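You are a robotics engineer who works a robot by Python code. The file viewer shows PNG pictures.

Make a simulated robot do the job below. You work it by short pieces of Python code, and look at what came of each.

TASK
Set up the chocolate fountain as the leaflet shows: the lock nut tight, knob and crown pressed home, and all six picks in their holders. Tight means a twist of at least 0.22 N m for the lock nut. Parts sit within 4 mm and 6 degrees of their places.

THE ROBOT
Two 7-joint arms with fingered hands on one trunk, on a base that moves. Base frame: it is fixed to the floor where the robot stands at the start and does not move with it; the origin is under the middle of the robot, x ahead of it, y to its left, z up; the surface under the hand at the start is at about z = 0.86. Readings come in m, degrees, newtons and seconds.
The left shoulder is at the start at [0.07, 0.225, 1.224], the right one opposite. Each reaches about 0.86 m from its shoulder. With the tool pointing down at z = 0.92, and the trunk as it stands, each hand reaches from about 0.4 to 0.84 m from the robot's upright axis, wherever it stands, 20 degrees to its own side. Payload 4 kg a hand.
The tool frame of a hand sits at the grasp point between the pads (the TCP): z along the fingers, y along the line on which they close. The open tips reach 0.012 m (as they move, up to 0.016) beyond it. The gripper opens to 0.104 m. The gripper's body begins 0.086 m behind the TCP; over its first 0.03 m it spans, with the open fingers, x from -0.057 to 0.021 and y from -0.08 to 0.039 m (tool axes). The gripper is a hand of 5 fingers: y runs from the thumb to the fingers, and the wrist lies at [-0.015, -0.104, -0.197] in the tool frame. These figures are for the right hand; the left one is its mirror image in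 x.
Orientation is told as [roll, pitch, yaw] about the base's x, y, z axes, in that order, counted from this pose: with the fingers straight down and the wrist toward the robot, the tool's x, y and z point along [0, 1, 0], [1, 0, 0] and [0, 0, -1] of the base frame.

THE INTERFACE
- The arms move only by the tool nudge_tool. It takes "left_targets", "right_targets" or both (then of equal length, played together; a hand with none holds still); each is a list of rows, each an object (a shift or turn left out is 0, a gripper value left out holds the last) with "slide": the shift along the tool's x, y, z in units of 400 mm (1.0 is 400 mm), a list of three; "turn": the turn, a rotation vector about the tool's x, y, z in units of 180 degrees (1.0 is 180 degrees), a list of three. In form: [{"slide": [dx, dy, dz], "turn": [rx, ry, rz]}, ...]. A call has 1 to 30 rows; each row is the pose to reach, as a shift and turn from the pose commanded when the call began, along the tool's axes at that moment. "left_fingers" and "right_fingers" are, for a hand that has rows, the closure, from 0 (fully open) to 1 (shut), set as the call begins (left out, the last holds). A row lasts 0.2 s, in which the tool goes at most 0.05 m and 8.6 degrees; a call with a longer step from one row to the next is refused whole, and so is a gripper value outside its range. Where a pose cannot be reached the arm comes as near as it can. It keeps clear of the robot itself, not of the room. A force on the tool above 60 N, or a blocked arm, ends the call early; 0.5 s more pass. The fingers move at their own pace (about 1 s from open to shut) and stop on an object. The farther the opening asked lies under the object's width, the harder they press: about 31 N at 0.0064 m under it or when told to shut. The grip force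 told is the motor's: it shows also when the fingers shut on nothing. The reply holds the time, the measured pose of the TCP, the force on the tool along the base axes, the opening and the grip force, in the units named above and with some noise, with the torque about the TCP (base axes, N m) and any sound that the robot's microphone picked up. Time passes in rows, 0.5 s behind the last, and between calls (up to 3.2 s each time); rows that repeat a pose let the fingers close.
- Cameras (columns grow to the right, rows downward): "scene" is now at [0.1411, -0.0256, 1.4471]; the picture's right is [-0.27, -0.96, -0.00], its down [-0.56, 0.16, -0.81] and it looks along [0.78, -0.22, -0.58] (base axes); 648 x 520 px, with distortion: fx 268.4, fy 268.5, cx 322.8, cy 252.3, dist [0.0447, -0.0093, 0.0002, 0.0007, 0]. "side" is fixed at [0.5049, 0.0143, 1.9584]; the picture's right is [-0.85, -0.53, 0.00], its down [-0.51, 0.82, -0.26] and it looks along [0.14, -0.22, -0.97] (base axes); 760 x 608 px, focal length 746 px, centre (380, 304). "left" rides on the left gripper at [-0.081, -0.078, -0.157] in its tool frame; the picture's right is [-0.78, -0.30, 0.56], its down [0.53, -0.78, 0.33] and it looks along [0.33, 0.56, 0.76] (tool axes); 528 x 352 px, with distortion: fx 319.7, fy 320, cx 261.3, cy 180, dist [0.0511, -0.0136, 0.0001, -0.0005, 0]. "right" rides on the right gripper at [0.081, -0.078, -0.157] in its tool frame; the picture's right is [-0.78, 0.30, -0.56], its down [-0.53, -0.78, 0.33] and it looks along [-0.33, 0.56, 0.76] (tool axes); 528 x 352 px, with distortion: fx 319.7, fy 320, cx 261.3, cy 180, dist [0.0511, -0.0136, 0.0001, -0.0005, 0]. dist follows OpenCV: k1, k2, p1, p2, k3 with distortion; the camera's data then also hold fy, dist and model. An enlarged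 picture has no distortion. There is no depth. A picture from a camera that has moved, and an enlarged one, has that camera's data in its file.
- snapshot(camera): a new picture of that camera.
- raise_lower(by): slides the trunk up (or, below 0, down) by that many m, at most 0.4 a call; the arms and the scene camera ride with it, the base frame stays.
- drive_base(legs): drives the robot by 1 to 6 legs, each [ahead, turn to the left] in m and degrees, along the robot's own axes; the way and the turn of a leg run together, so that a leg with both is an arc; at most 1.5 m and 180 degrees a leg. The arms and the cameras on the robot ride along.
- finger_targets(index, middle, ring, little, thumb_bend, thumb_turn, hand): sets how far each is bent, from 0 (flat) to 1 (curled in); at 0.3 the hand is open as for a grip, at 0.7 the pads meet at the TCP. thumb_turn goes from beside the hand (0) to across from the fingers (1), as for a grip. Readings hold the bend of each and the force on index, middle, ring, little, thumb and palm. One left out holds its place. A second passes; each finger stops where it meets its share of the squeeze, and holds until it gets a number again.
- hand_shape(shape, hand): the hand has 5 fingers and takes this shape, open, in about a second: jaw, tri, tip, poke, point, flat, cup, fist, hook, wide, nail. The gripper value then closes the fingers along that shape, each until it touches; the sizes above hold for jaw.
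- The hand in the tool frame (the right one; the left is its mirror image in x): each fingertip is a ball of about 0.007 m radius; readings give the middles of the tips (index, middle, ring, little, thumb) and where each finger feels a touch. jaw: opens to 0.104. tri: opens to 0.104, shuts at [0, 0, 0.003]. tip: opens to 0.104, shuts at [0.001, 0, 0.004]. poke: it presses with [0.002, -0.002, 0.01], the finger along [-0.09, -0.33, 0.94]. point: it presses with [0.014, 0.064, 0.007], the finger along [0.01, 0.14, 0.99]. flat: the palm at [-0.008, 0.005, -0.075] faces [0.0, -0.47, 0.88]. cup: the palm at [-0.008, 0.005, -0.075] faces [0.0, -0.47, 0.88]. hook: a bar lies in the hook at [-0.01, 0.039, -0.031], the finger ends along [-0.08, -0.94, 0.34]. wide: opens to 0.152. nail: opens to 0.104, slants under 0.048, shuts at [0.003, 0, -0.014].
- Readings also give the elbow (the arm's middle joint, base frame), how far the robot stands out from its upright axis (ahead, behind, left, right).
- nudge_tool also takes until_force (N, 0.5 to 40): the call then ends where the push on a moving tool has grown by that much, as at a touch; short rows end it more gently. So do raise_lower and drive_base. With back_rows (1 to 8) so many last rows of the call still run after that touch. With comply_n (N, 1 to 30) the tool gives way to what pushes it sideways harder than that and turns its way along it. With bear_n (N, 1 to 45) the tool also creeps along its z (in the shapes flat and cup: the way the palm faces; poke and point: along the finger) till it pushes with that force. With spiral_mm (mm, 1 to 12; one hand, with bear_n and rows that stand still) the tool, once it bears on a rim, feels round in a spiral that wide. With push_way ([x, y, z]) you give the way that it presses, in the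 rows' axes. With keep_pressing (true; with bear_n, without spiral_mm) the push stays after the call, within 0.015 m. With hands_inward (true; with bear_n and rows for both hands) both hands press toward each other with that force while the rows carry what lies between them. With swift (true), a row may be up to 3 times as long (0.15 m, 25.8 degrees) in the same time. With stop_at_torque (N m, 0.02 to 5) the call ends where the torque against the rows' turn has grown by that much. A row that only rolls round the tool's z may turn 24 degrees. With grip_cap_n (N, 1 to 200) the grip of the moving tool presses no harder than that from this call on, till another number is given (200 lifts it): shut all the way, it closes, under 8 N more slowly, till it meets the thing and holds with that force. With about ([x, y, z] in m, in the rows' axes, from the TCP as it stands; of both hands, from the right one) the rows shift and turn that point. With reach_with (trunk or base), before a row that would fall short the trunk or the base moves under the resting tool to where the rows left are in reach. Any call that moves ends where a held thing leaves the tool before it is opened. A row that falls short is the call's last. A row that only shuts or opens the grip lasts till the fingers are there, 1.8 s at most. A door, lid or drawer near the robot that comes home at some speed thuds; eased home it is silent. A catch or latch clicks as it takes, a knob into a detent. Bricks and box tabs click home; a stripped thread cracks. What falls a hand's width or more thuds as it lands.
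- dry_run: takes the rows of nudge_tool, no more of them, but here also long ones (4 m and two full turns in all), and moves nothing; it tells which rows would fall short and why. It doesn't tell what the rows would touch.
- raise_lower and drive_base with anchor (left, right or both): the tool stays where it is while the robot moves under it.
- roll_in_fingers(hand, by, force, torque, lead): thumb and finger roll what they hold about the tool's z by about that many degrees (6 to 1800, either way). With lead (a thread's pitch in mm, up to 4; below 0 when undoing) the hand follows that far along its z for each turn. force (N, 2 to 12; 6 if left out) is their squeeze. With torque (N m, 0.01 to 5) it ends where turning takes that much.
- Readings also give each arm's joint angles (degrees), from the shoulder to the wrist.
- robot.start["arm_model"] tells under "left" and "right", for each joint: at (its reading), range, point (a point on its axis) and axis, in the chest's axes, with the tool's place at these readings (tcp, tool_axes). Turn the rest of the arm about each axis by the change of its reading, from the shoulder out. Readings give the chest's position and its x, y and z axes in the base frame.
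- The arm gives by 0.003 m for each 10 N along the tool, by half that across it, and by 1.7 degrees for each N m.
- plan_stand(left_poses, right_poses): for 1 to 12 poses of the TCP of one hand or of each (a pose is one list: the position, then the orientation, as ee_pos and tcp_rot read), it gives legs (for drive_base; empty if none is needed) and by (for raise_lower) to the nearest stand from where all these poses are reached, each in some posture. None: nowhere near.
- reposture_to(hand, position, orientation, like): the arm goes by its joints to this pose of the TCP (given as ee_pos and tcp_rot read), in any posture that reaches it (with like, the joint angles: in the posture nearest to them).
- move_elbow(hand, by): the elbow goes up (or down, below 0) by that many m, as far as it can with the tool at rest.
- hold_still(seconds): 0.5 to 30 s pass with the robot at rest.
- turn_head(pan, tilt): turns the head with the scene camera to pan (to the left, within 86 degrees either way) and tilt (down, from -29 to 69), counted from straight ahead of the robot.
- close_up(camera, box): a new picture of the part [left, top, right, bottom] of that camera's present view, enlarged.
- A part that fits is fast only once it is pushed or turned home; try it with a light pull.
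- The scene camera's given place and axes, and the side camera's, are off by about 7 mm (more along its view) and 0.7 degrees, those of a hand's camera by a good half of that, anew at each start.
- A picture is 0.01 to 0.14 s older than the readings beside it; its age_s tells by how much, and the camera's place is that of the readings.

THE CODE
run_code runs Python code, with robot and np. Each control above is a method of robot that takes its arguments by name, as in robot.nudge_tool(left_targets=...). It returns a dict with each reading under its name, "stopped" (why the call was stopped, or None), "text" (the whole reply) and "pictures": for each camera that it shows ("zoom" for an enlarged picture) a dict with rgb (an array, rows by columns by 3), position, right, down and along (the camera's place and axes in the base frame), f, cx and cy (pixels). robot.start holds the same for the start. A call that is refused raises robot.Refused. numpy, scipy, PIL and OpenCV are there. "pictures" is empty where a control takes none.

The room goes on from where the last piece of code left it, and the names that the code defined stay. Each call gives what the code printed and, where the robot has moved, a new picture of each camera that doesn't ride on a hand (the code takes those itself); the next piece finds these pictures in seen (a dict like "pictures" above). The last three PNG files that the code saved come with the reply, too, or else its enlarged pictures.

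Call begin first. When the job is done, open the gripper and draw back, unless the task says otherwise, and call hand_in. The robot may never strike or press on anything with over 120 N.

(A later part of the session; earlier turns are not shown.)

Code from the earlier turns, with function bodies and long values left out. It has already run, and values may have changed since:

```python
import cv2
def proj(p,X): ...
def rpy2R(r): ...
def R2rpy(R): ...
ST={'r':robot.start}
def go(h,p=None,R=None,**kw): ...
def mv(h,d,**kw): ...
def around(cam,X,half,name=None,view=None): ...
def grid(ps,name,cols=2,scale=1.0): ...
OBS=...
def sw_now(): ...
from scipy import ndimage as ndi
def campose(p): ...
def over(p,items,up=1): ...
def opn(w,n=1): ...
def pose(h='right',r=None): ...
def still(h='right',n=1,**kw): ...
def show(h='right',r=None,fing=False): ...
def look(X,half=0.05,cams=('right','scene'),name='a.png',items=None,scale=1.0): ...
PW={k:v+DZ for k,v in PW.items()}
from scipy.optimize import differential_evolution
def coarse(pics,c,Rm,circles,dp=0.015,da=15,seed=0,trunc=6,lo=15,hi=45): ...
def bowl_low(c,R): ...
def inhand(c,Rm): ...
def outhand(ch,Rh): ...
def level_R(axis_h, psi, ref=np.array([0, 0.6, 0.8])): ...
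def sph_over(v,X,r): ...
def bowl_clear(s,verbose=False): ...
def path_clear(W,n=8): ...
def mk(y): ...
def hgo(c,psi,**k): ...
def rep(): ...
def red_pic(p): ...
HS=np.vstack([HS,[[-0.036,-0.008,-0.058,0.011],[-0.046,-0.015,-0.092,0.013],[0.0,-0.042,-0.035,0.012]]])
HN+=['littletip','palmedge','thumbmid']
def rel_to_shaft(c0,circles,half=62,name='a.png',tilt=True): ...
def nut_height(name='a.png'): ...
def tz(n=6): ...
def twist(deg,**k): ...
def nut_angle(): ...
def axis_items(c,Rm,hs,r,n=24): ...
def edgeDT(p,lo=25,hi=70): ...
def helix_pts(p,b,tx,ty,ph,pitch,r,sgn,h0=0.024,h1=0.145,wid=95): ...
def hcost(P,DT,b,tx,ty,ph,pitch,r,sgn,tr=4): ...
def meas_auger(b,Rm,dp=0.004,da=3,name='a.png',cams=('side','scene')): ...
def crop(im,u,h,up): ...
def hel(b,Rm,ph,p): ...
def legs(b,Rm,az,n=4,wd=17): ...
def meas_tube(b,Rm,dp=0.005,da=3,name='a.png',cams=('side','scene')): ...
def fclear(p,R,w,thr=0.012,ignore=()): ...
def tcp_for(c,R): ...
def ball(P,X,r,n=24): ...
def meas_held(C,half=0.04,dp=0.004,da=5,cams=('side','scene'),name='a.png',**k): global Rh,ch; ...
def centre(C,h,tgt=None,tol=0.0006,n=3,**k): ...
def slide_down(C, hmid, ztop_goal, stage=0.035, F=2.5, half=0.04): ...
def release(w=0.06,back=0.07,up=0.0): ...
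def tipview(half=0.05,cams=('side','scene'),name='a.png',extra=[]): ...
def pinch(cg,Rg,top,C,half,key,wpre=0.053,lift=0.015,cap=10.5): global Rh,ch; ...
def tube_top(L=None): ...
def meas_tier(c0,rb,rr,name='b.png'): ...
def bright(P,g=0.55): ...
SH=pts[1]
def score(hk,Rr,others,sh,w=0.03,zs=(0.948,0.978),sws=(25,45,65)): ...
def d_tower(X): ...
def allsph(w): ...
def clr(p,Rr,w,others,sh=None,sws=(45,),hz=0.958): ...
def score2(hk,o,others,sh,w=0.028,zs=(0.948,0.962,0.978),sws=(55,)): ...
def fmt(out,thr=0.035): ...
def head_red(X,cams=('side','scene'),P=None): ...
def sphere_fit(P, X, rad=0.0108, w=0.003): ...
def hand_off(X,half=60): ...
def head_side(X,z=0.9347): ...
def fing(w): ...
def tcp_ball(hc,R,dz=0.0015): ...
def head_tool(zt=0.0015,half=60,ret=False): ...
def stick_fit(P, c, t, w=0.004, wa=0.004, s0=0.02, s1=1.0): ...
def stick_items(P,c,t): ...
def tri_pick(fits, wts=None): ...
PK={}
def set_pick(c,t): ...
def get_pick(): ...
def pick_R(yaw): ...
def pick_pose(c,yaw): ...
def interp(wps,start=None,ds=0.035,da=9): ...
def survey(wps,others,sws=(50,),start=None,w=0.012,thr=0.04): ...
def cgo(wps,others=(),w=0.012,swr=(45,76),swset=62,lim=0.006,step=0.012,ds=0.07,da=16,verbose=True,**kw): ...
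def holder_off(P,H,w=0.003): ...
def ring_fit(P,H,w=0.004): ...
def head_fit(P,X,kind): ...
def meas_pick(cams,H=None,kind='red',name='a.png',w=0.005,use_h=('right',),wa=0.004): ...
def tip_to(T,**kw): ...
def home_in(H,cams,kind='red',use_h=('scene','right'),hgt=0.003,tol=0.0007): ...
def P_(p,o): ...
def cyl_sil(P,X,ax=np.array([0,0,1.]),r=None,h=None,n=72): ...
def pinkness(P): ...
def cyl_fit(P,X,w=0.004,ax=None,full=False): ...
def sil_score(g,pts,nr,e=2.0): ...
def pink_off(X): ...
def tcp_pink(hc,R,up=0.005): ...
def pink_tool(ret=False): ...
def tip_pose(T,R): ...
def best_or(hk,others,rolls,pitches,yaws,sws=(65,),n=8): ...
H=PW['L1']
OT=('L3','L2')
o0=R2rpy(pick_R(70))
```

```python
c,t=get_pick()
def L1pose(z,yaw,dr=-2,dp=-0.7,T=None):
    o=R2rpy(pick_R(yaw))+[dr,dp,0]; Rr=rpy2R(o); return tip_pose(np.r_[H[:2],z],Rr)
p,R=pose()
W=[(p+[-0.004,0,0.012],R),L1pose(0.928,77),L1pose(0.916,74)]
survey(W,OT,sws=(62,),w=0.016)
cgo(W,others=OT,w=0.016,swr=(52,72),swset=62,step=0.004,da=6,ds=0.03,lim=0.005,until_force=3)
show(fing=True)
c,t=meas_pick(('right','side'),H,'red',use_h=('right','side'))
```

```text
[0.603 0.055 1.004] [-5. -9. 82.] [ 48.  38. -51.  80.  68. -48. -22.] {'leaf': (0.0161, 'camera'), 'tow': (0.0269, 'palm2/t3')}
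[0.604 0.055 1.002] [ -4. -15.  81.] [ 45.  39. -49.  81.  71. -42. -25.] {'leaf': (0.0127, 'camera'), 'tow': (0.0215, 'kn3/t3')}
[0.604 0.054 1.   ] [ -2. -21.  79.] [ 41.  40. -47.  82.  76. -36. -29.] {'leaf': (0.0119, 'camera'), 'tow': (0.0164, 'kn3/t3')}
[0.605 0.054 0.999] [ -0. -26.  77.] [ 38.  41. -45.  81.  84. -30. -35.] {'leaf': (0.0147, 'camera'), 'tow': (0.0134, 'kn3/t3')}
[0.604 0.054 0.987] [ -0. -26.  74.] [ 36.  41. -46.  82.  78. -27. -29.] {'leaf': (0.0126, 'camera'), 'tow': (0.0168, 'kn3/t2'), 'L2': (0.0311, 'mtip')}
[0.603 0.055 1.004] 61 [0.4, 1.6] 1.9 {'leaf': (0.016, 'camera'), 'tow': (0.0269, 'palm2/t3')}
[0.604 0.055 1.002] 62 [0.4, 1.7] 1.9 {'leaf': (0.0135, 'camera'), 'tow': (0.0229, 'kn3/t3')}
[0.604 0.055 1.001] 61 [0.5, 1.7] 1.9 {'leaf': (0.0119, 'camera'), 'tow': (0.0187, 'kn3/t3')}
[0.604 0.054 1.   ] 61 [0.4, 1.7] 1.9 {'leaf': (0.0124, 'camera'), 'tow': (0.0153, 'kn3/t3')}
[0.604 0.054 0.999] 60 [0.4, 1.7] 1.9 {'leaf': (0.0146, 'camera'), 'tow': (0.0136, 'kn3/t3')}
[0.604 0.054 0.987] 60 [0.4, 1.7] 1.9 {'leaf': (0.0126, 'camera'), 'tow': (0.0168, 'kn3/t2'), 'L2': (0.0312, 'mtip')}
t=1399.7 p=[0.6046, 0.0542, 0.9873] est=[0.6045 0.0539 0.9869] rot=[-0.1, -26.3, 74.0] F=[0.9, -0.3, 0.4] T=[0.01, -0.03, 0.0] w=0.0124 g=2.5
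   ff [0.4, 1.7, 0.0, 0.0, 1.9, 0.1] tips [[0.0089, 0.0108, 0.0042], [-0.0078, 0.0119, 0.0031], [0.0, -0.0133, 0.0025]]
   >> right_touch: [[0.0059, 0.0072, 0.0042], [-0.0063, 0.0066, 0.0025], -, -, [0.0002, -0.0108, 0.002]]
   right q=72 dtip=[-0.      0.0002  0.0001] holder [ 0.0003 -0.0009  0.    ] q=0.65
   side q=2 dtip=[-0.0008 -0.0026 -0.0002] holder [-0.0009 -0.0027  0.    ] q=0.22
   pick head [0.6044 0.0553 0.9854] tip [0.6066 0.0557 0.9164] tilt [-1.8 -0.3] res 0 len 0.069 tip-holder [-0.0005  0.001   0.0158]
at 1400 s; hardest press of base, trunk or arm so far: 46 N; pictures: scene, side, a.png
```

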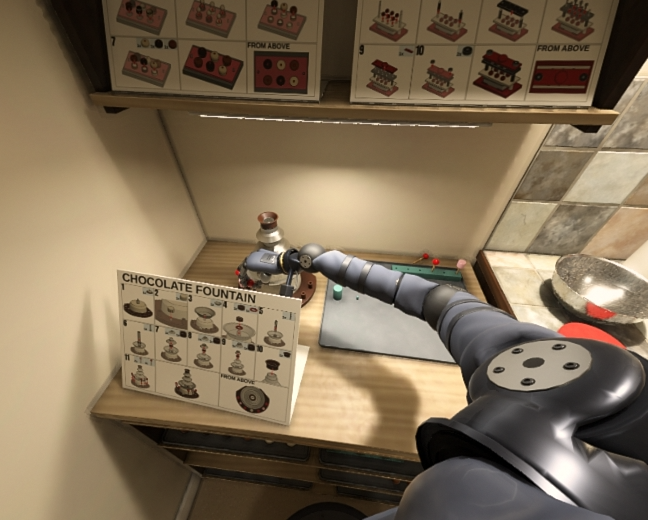

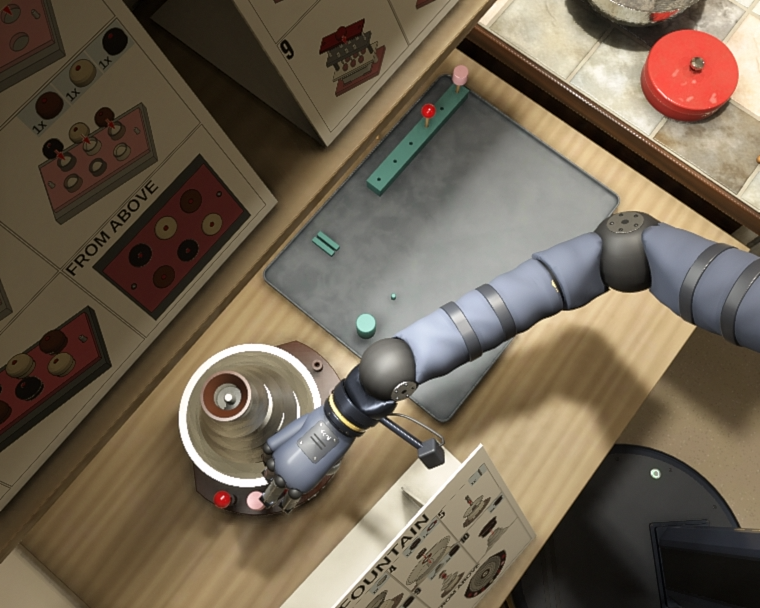

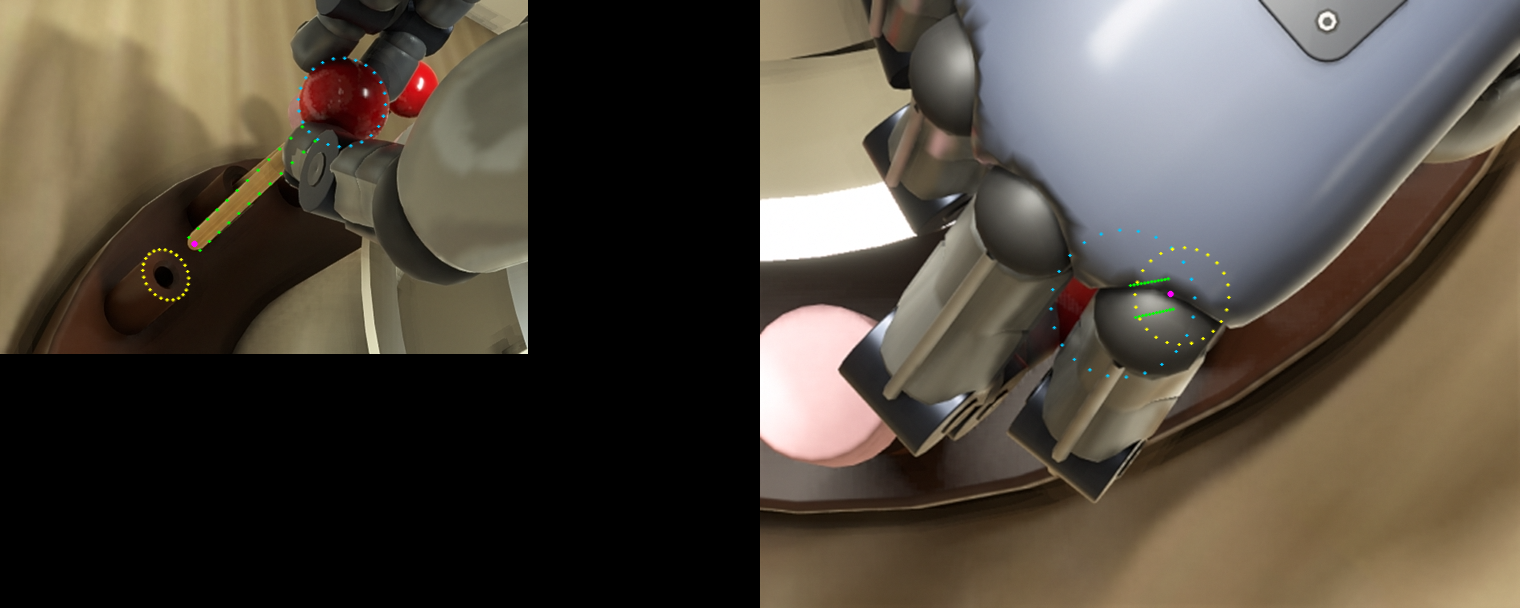

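```python
cgo([L1pose(H[2]+0.0035,70.5)],others=OT,w=0.016,swr=(52,72),swset=62,step=0.002,da=6,ds=0.03,lim=0.005,until_force=2)
c,t=meas_pick(('right',),H,'red',use_h=('right',),w=0.003,wa=0.003,name=None)
P=around('right',H+[0,0,0.005],45); p,R=pose(); camp=p+R@np.array([0.087,-0.087,-0.171])
Ps=around('side',camp,60); Pk=around('side',p+R@np.array([-0.042,0.012,-0.08]),60)
grid([over(P,[]),over(Ps,[]),over(Pk,[])],'a.png',cols=3,scale=0.8); show()
```

```text
[0.605 0.053 0.975] 60 [0.4, 1.8] 1.8 {'leaf': (0.0111, 'camera'), 'tow': (0.0094, 'kn3/t2'), 'L2': (0.0224, 'mtip')}
   right q=76 dtip=[ 0.0003 -0.001  -0.0004] holder [ 0.0009 -0.0005  0.    ] q=0.48
   pick head [0.6044 0.0543 0.9725] tip [0.6065 0.0543 0.9036] tilt [-1.7  0. ] res 0 len 0.069 tip-holder [-0.0006 -0.0005  0.003 ]
t=1401.9 p=[0.6042, 0.052, 0.9748] est=[0.6047 0.0531 0.9746] rot=[0.1, -26.3, 70.8] F=[-1.0, -0.1, -0.3] T=[0.03, 0.01, -0.01] w=0.0124 g=2.9
   >> right_touch: [[0.006, 0.0072, 0.0035], [-0.0061, 0.0066, 0.0034], -, -, [-0.0002, -0.0115, 0.0019]]
at 1402 s; hardest press of base, trunk or arm so far: 46 N; pictures: scene, side, a.png
```

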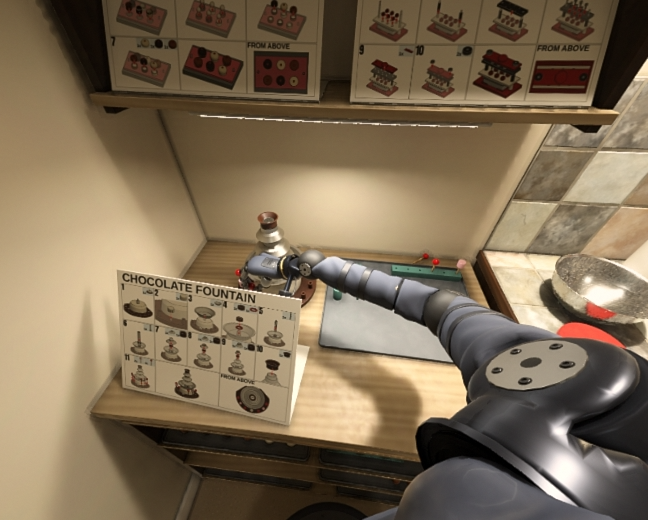

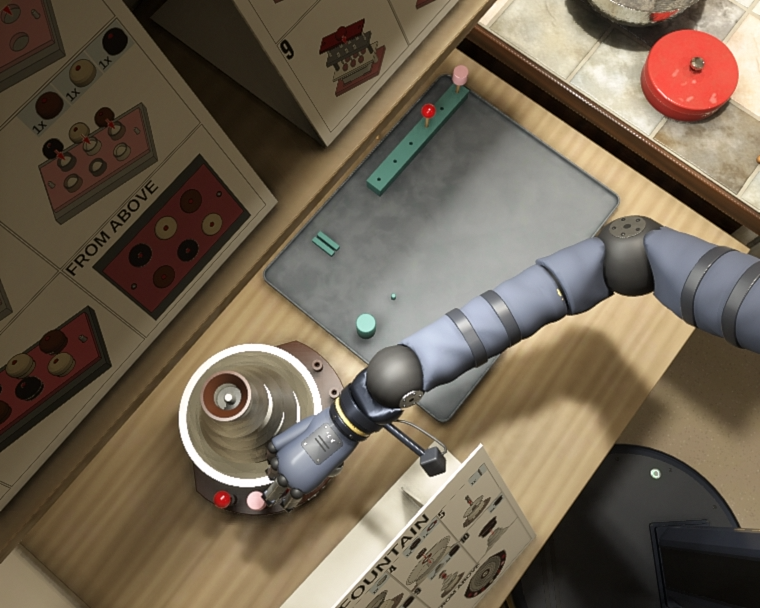

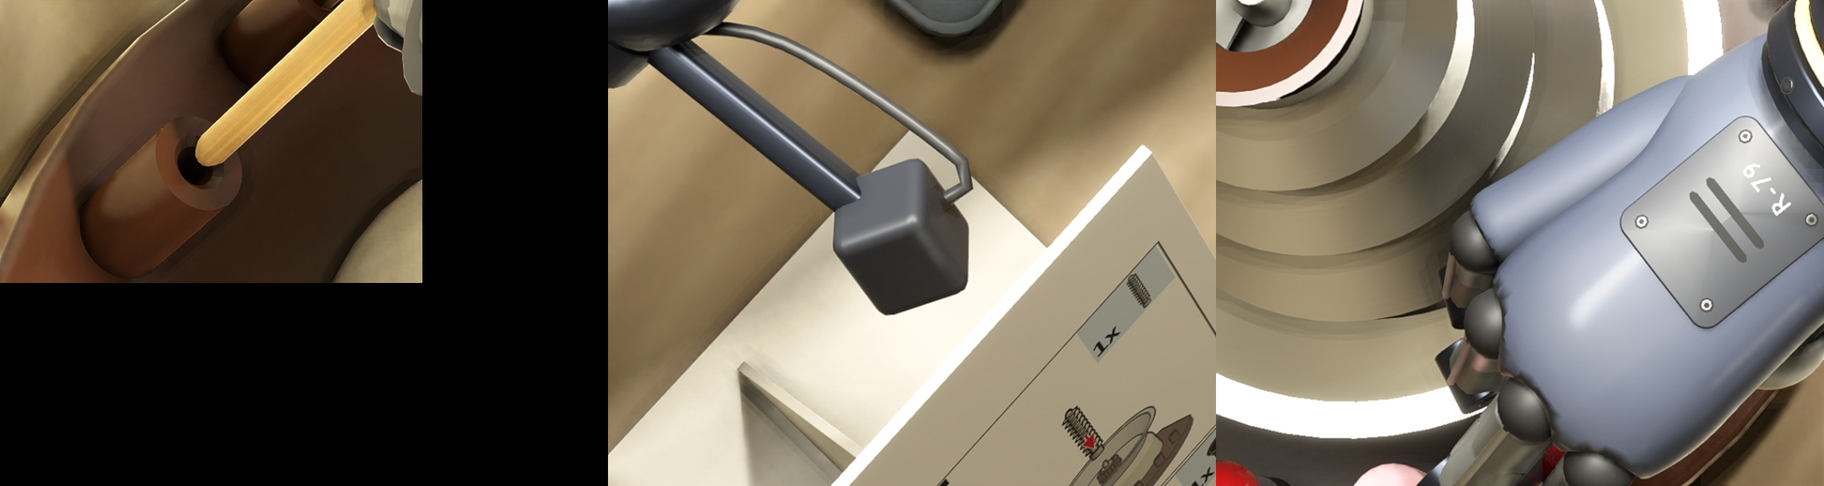

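```python
PKs=dict(PK)
r=mv('right',[0.0004,0.0003,-0.0075],step=0.0015,until_force=2); r=still(n=3); show(fing=True)
print(get_pick()[1]-H,fmt(clr(*pose(),0.016,OT,SH,(sw_now(),)),0.02))
P=around('right',H+[0,0,0.005],45); P2=around('right',H+[0,0,0.035],110); grid([over(P,[]),over(P2,stick_items(P2,*get_pick()))],'a.png',cols=2)
```

```text
t=1403.6 p=[0.6065, 0.0537, 0.9668] est=[0.6053 0.0534 0.9671] rot=[0.1, -26.3, 70.7] F=[-0.8, -0.9, -0.3] T=[-0.01, 0.0, 0.01] w=0.0124 g=2.8
   >> right_touch: [[0.006, 0.0067, 0.0048], [-0.0059, 0.0066, 0.0033], -, -, [-0.0001, -0.0118, 0.0019]]
t=1404.3 p=[0.6064, 0.0536, 0.9666] est=[0.6053 0.0534 0.9671] rot=[0.1, -26.3, 70.8] F=[0.5, -0.1, 0.4] T=[-0.01, -0.01, 0.01] w=0.0124 g=2.3
   ff [0.4, 1.7, 0.0, 0.0, 1.8, 0.1] tips [[0.0089, 0.0108, 0.0042], [-0.0078, 0.0119, 0.0031], [0.0, -0.0133, 0.0025]]
   >> right_mean force: [0.33, 0.0, -0.07] | right_touch: [[0.0063, 0.0065, 0.0047], [-0.0052, 0.007, 0.0028], -, -, [0.0002, -0.0109, 0.0011]]
[-0.     -0.0001 -0.0046] {'leaf': (0.0154, 'camera'), 'tow': (0.0049, 'kn3/t2'), 'L2': (0.0176, 'mtip')}
at 1404 s; hardest press of base, trunk or arm so far: 46 N; pictures: scene, side, a.png
```

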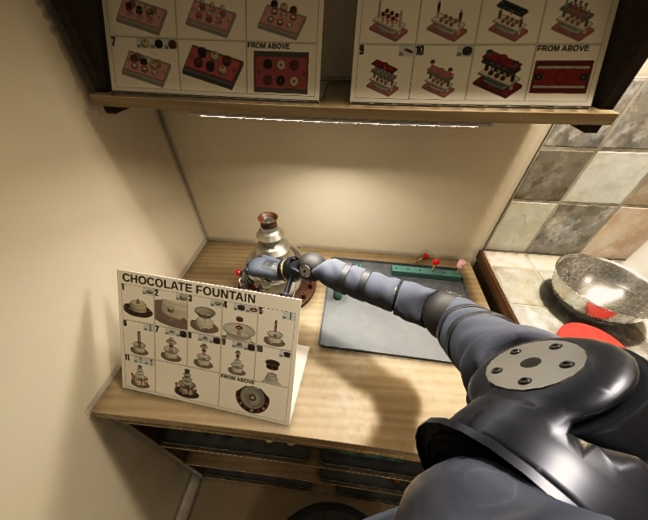

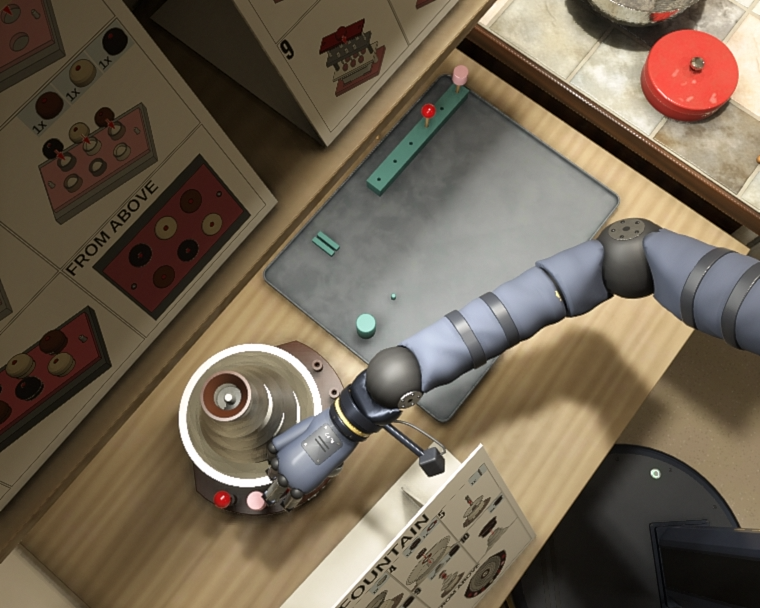

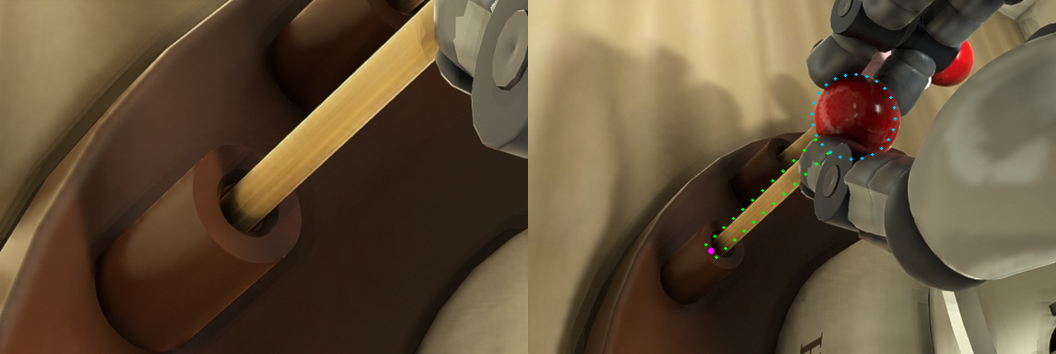

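```python
for z,y in ((-0.006,67),(-0.010,65),(-0.0135,64),(-0.017,63)):
    p1,R1=L1pose(H[2]+z,y,dr=-1.8)
    r=go('right',p1,R1,step=0.0015,astep=1,quiet=True,until_force=2); r=still(n=3)
    mf=[l for l in r['text'].split('\n') if 'right_mean' in l]
    print(z,(get_pick()[1]-H).round(4),mf,r['right_ft_torque'],r['right_finger forces'],fmt(clr(*pose(),0.016,OT,SH,(sw_now(),)),0.02))
    if np.linalg.norm(r['right_mean force'])>1.3: break
p,R=pose(); P2=around('right',H+[0,0,0.03],110); Ps=around('side',p+R@np.array([0.087,-0.087,-0.171]),60); Pk=around('side',p+R@np.array([-0.042,0.012,-0.08]),60)
grid([over(P2,[]),over(Ps,[]),over(Pk,[])],'a.png',cols=3,scale=0.8); show()
```

```text
-0.006 [-0.    -0.    -0.006] ['right_mean force: [-0.02, -0.12, -0.18]'] [0.0, 0.04, 0.02] [0.4, 1.7, 0.0, 0.0, 1.9, 0.1] {'leaf': (0.0086, 'camera'), 'tow': (0.0064, 'kn3/t2'), 'L2': (0.0173, 'mtip')}
-0.01 [ 0.     -0.0001 -0.01  ] ['right_mean force: [-0.27, 0.1, -0.13]'] [0.03, 0.0, 0.01] [0.4, 1.7, 0.0, 0.0, 1.9, 0.0] {'leaf': (0.0067, 'camera'), 'tow': (0.0065, 'kn3/t2'), 'L2': (0.0161, 'mtip')}
-0.0135 [-0.0001 -0.0001 -0.0135] ['right_mean force: [-0.02, 0.23, 0.0]'] [0.01, -0.03, -0.01] [0.5, 1.7, 0.0, 0.1, 2.0, 0.0] {'leaf': (0.0064, 'camera'), 'tow': (0.0069, 'kn3/t2'), 'L2': (0.0155, 'mtip')}
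-0.017 [ 0.      0.0002 -0.017 ] ['right_mean force: [0.39, 0.03, 0.16]'] [0.02, 0.01, -0.01] [0.4, 1.7, 0.0, 0.0, 2.1, 0.1] {'leaf': (0.0062, 'camera'), 'tow': (0.0047, 'mDIP/bowl'), 'L2': (0.0151, 'mtip')}
t=1411.6 p=[0.6054, 0.0546, 0.9545] est=[0.6052 0.0538 0.9546] rot=[-0.1, -26.4, 62.9] F=[0.1, 0.3, -0.6] T=[0.02, 0.01, -0.01] w=0.0125 g=2.8
   >> right_mean force: [0.39, 0.03, 0.16] | right_touch: [[0.0059, 0.007, 0.002], [-0.0061, 0.0064, 0.0037], -, -, [0.0006, -0.0109, 0.0005]]
at 1412 s; hardest press of base, trunk or arm so far: 46 N; pictures: scene, side, a.png
```

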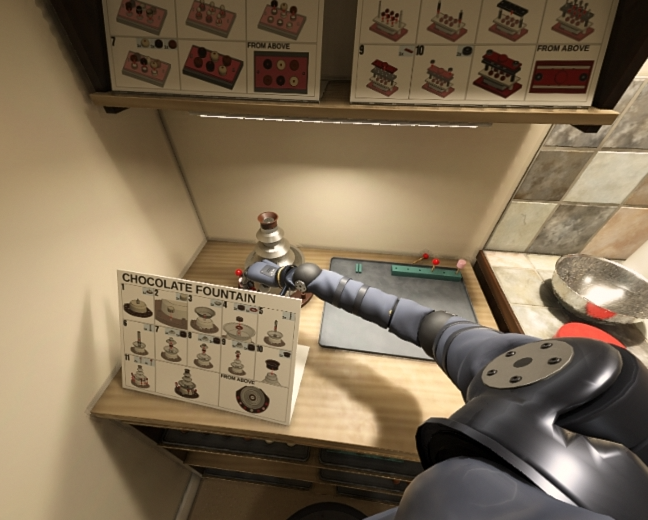

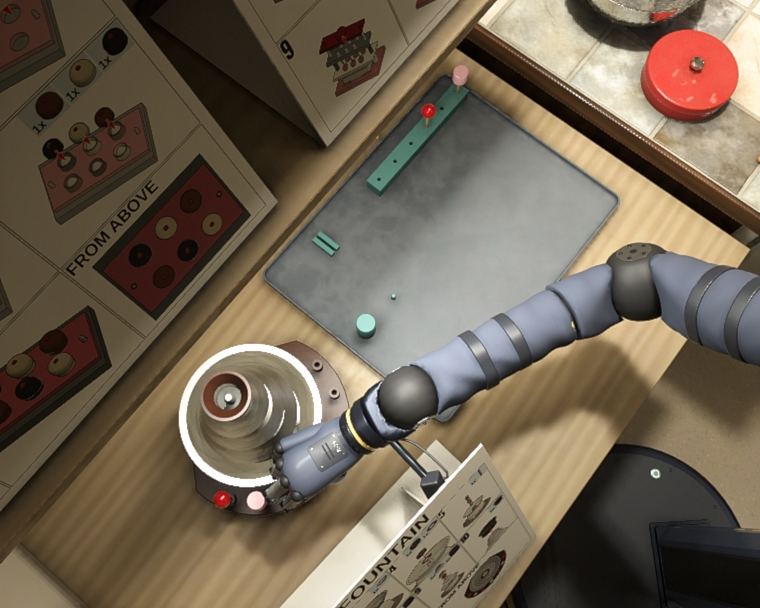

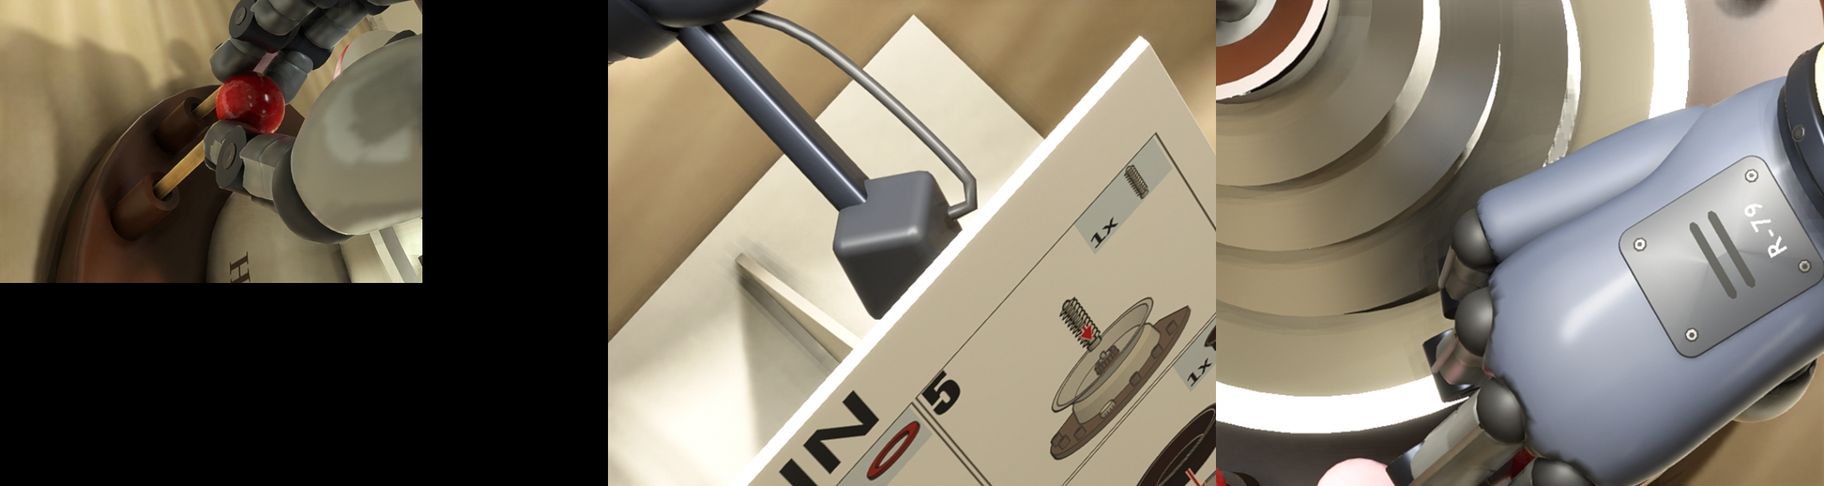

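```python
print(fmt(clr(*pose(),0.026,OT,SH,(sw_now(),)),0.02))
back=[L1pose(H[2]+z,y,dr=-1.8) for z,y in ((-0.010,65),(-0.006,67),(0.0035,70.5),(0.016,74),(0.03,77))]
survey(back,OT,sws=(58,),w=0.026,thr=0.02)
opn(0.026,n=4); show(fing=True); PK['held']=False
P2=around('right',H+[0,0,0.03],110); grid([over(P2,[ball(P2,H+[0,0,0.0485],0.0105)])],'a.png',cols=1)
```

```text
{'leaf': (0.0062, 'camera'), 'tow': (0.0076, 'kn3/t2'), 'L2': (0.0108, 'mtip')}
[0.605 0.054 0.962] [ -0. -26.  65.] [ 31.  37. -43.  84.  52. -24.  -5.] {'leaf': (0.0066, 'camera'), 'tow': (0.0065, 'kn3/t2'), 'L2': (0.0127, 'mtip')}
[0.605 0.053 0.966] [ -0. -26.  67.] [ 31.  38. -42.  83.  58. -24. -12.] {'leaf': (0.0087, 'camera'), 'tow': (0.0063, 'kn3/t2'), 'L2': (0.0146, 'mtip')}
[0.605 0.053 0.975] [ -0. -26.  70.] [ 32.  38. -42.  82.  68. -26. -22.] {'leaf': (0.0114, 'camera'), 'tow': (0.0093, 'kn3/t2')}
[0.605 0.053 0.988] [ -0. -26.  74.] [ 34.  39. -41.  82.  76. -29. -30.] {'leaf': (0.0129, 'camera'), 'tow': (0.0168, 'kn3/t2')}
[0.605 0.053 1.002] [ -0. -26.  77.] [ 35.  39. -41.  82.  81. -32. -36.] {'leaf': (0.0148, 'camera'), 'tow': (0.012, 'kn3/t3')}
t=1413.4 p=[0.6055, 0.0545, 0.9545] est=[0.6052 0.0538 0.9546] rot=[-0.1, -26.4, 62.9] F=[0.5, -0.3, 0.0] T=[-0.01, -0.03, -0.02] w=0.0268 g=0.0
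   ff [0.0, 0.0, 0.1, 0.0, 0.0, 0.1] tips [[0.0087, 0.0196, 0.0046], [-0.0093, 0.019, 0.0041], [-0.0004, -0.0203, 0.0034]]
   >> right_mean force: [-0.06, 0.15, 0.01]
at 1413 s; hardest press of base, trunk or arm so far: 46 N; pictures: scene, side, a.png
```

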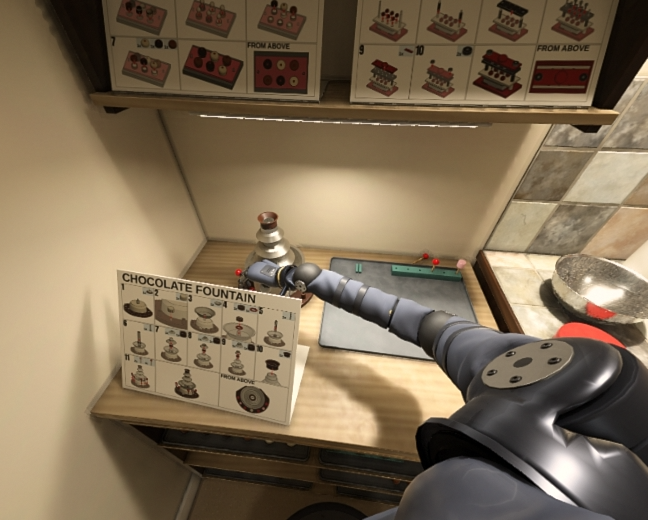

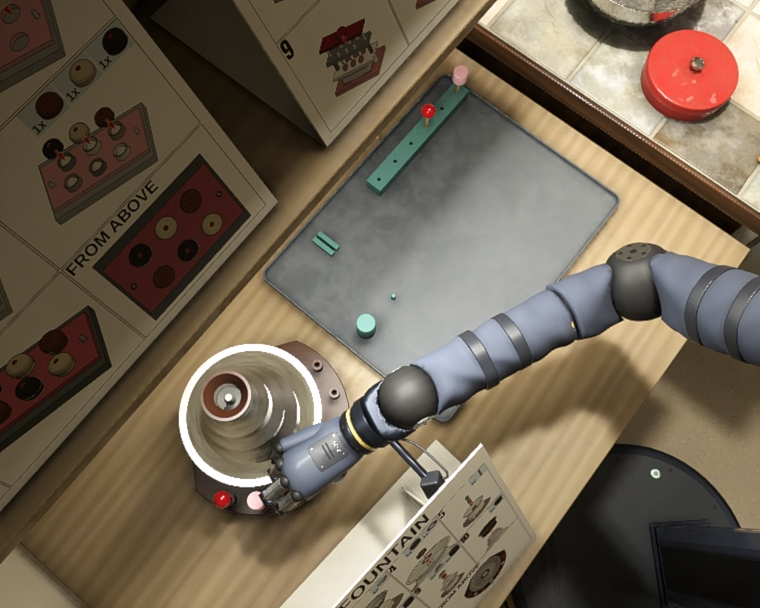

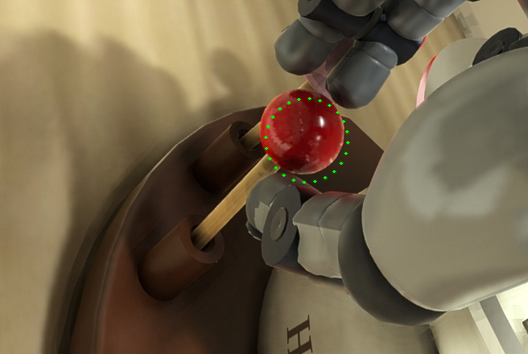

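```python
sh_=np.array([-0.0006,-0.003,0])
back2=[(p_+sh_,R_) for p_,R_ in back]
survey(back2,OT,sws=(58,),w=0.026,thr=0.02)
for p1,R1 in back2:
    r=go('right',p1,R1,step=0.002,astep=1.2,quiet=True,until_force=2)
    print(pose()[0].round(4),r['stopped'],r['right_finger forces'])
    if r['stopped']: break
P2=around('right',H+[0,0,0.03],110); grid([over(P2,[ball(P2,H+[0,0,0.0485],0.0105)])],'a.png',cols=1)
```

```text
[0.605 0.051 0.962] [ -0. -26.  65.] [ 30.  38. -42.  84.  52. -24.  -5.] {'leaf': (0.0066, 'camera'), 'tow': (0.0067, 'kn3/t2'), 'L2': (0.0152, 'mtip')}
[0.605 0.05  0.966] [ -0. -26.  67.] [ 31.  38. -42.  84.  58. -24. -12.] {'leaf': (0.0087, 'camera'), 'tow': (0.0064, 'kn3/t2'), 'L2': (0.0169, 'mtip')}
[0.605 0.05  0.975] [ -0. -26.  70.] [ 32.  38. -41.  83.  68. -27. -22.] {'leaf': (0.0114, 'camera'), 'tow': (0.0094, 'kn3/t2')}
[0.605 0.05  0.988] [ -0. -26.  74.] [ 33.  39. -40.  82.  76. -30. -31.] {'leaf': (0.0129, 'camera'), 'tow': (0.0097, 'lPIP/t2')}
[0.605 0.05  1.002] [ -0. -26.  77.] [ 35.  40. -40.  82.  81. -33. -36.] {'leaf': (0.0148, 'camera'), 'tow': (0.0119, 'kn3/t3')}
[0.6046 0.0506 0.9617] None [0.0, 0.1, 0.0, 0.1, 0.0, 0.1]
[0.6045 0.0506 0.9656] None [0.1, 0.1, 0.0, 0.0, 0.1, 0.0]
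[0.6049 0.0503 0.9753] None [0.0, 0.0, 0.0, 0.0, 0.0, 0.0]
[0.6048 0.0501 0.9876] None [0.0, 0.0, 0.1, 0.0, 0.0, 0.0]
[0.6048 0.0503 1.0016] None [0.0, 0.0, 0.0, 0.0, 0.0, 0.1]
at 1422 s; hardest press of base, trunk or arm so far: 46 N; pictures: scene, side, a.png
```

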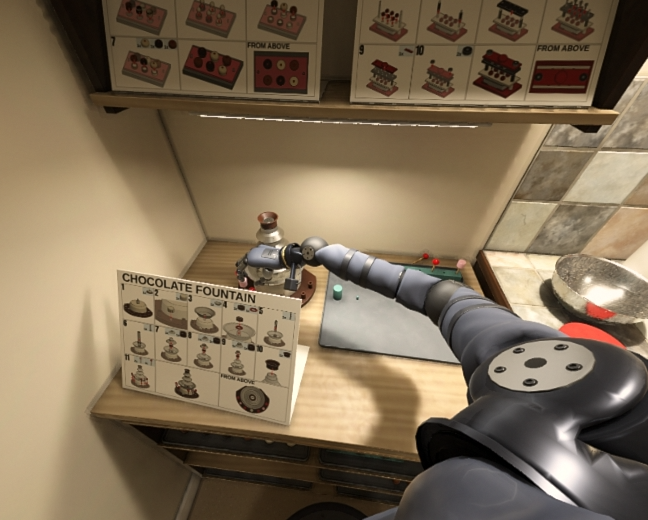

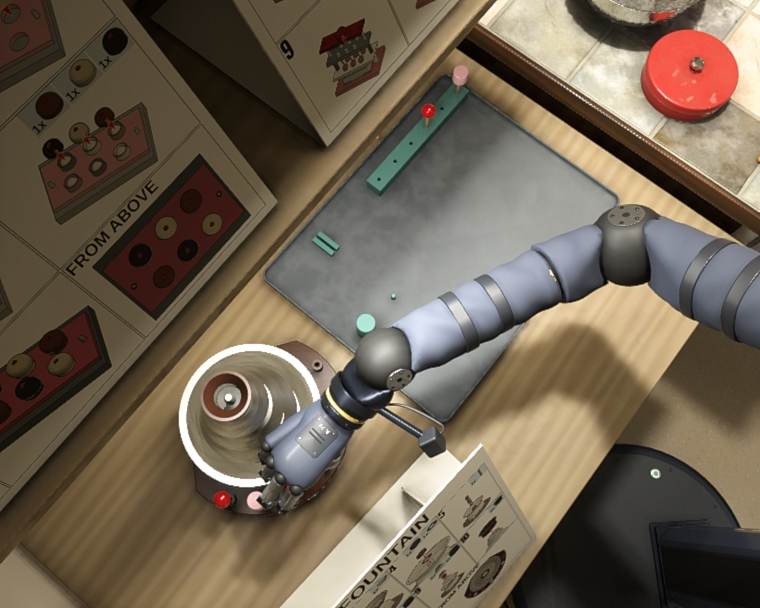

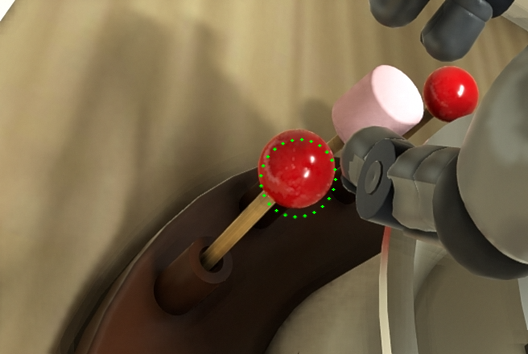

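```python
OT=('L3','L2','L1'); OBS['pL1']=(PW['L1'][:2].copy(),0.012,0.96)
W=[P_((0.598,0.045,1.025),(-2,-18,79)),P_((0.59,0.02,1.06),(-3,-9,74)),P_((0.585,-0.07,1.07),(0,-3,58)),P_((0.61,-0.18,1.065),(0,0,36)),P_((0.63,-0.3,1.06),(0,0,15))]
cgo(W,others=OT,w=0.027,swr=(45,76),swset=60,lim=0.006,da=10)
L=look((0.645,0.08,0.94),half=0.07,cams=('side','scene'),name=None)
def head3(X,kind='red',cams=('side','scene'),half=0.03):
    L=look(X,half=half,cams=cams,name=None); A=np.zeros((3,3)); b=np.zeros(3); qs=[]
    for P in L.values():
        if kind=='red': Y,r_,q=sphere_fit(P,X,w=0.005)
        else: Y,q=cyl_fit(P,X,w=0.005,full=True)
        o=campose(P)[0]; v=(Y-o)/np.linalg.norm(Y-o); M=np.eye(3)-np.outer(v,v); A+=M; b+=M@o; qs.append(round(q))
    return np.linalg.solve(A,b),qs
for k,kind in (('L3','red'),('L2','pink'),('L1','red')):
    X,qs=head3(PW[k]+[0,0,0.0485],kind); print(k,X,X-PW[k],qs)
grid([over(P,[]) for P in L.values()],'a.png',cols=2)
```

```text
[0.598 0.045 1.025] 63 [0.1, 0.1] 0.0 {'leaf': (0.0216, 'camera'), 'tow': (0.026, 'kn3/t3')}
[0.594 0.032 1.043] 64 [0.1, 0.1] 0.0 {'leaf': (0.0396, 'camera'), 'tow': (0.0352, 'kn3/cr')}
[0.59 0.02 1.06] 64 [0.1, 0.0] 0.1 {'tow': (0.0362, 'kn3/cr')}
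[ 0.587 -0.025  1.065] 68 [0.0, 0.0] 0.0 {}
[ 0.585 -0.07   1.07 ] 71 [0.0, 0.1] 0.0 {}
[ 0.593 -0.107  1.068] 74 [0.1, 0.1] 0.1 {}
[ 0.602 -0.143  1.067] 78 [0.0, 0.0] 0.0 {}
[ 0.61  -0.18   1.065] 65 [0.0, 0.0] 0.1 {}
[ 0.617 -0.22   1.063] 69 [0.1, 0.1] 0.0 {}
[ 0.623 -0.26   1.062] 74 [0.0, 0.0] 0.0 {}
[ 0.63 -0.3   1.06] 74 [0.1, 0.0] 0.1 {}
L3 [0.6799 0.1123 0.9502] [-0.0005  0.      0.0496] [67, 53]
L2 [0.6406 0.0901 0.9477] [ 0.003  -0.001   0.0471] [13, 7]
L1 [0.6059 0.0578 0.9521] [-0.0012  0.003   0.0515] [67, 35]
at 1438 s; hardest press of base, trunk or arm so far: 46 N; pictures: scene, side, a.png
```

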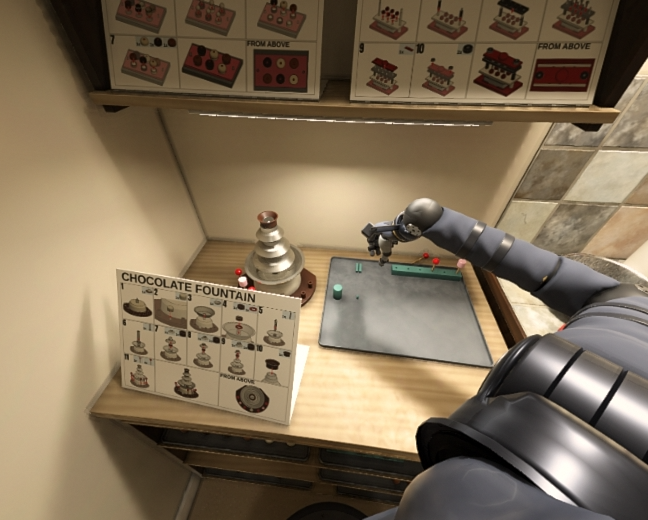

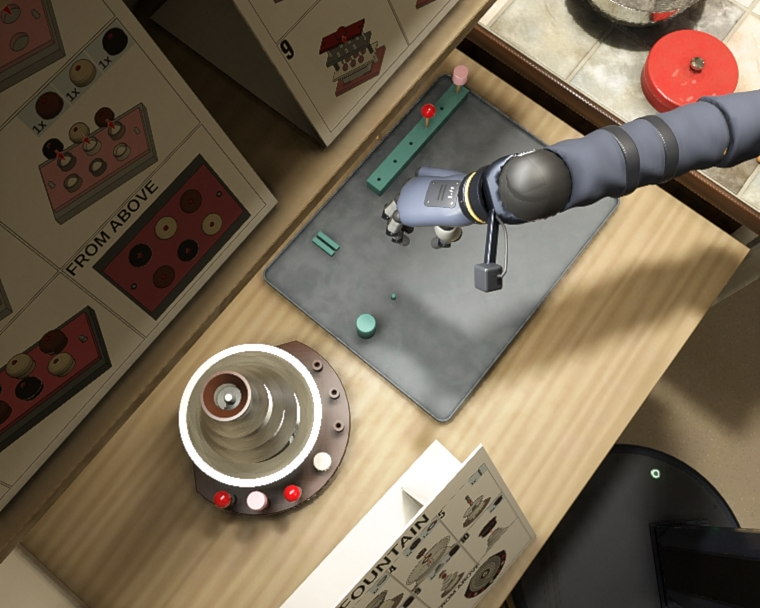

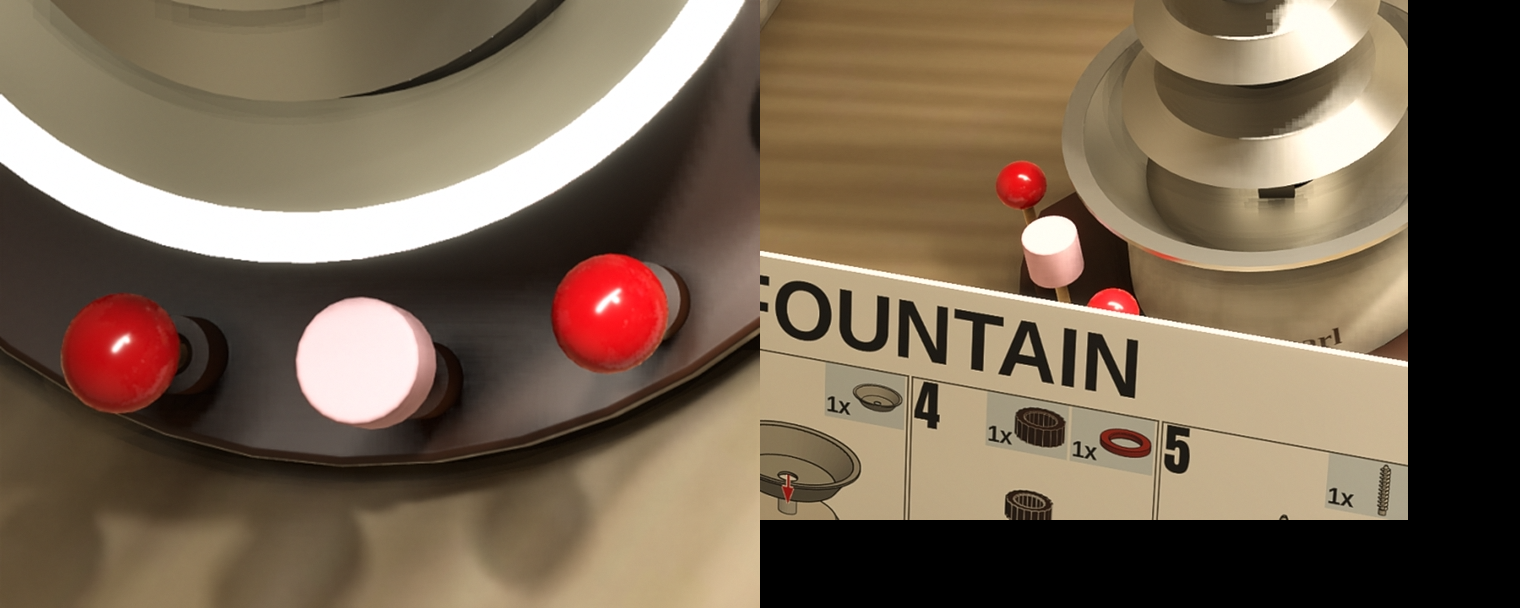

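```python
def sphere_fix(P,X,rad,w=0.005):
    g=P['rgb'].astype(np.float32); g=cv2.GaussianBlur(g[...,0]-np.maximum(g[...,1],g[...,2]),(0,0),1.0)
    o=campose(P)[0]; d=X-o; d/=np.linalg.norm(d); a=np.cross(d,[0,0,1]); a/=np.linalg.norm(a); b=np.cross(d,a)
    t=np.linspace(0,2*np.pi,120,endpoint=False)[:,None]; ring=np.cos(t)*a+np.sin(t)*b
    def samp(Y): u=proj(P,Y); return ndi.map_coordinates(g,[u[:,1],u[:,0]],order=1,mode='nearest')
    def cost(y,e=0.0004):
        c=X+y[0]*a+y[1]*b; return -np.clip(samp(c+ring*(rad-e))-samp(c+ring*(rad+e)),-20,170).mean()
    s=differential_evolution(cost,[(-w,w),(-w,w)],popsize=20,maxiter=40,seed=0,tol=1e-4,polish=False); return X+s.x[0]*a+s.x[1]*b,-s.fun
def head4(X,cams=('side','scene'),half=0.03,rad=0.0106):
    L=look(X,half=half,cams=cams,name=None); A=np.zeros((3,3)); b=np.zeros(3); qs=[]
    for P in L.values():
        Y,q=sphere_fix(P,X,rad); o=campose(P)[0]; v=(Y-o)/np.linalg.norm(Y-o); M=np.eye(3)-np.outer(v,v); A+=M; b+=M@o; qs.append(round(q))
    Y=np.linalg.solve(A,b); return Y,qs,[over(P,[ball(P,Y,rad)]) for P in L.values()]
ims=[]
for k in ('L3','L1'):
    X,qs,im=head4(PW[k]+[0,0,0.0495]); print(k,X,X-PW[k],qs); ims+=im
grid(ims,'a.png',cols=4,scale=0.6)
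```

```text
L3 [0.6799 0.1122 0.9502] [-0.0005 -0.0001  0.0496] [56, 45]
L1 [0.606  0.0578 0.9507] [-0.0011  0.003   0.0501] [83, 36]
at 1438 s; hardest press of base, trunk or arm so far: 46 N; pictures: a.png
```

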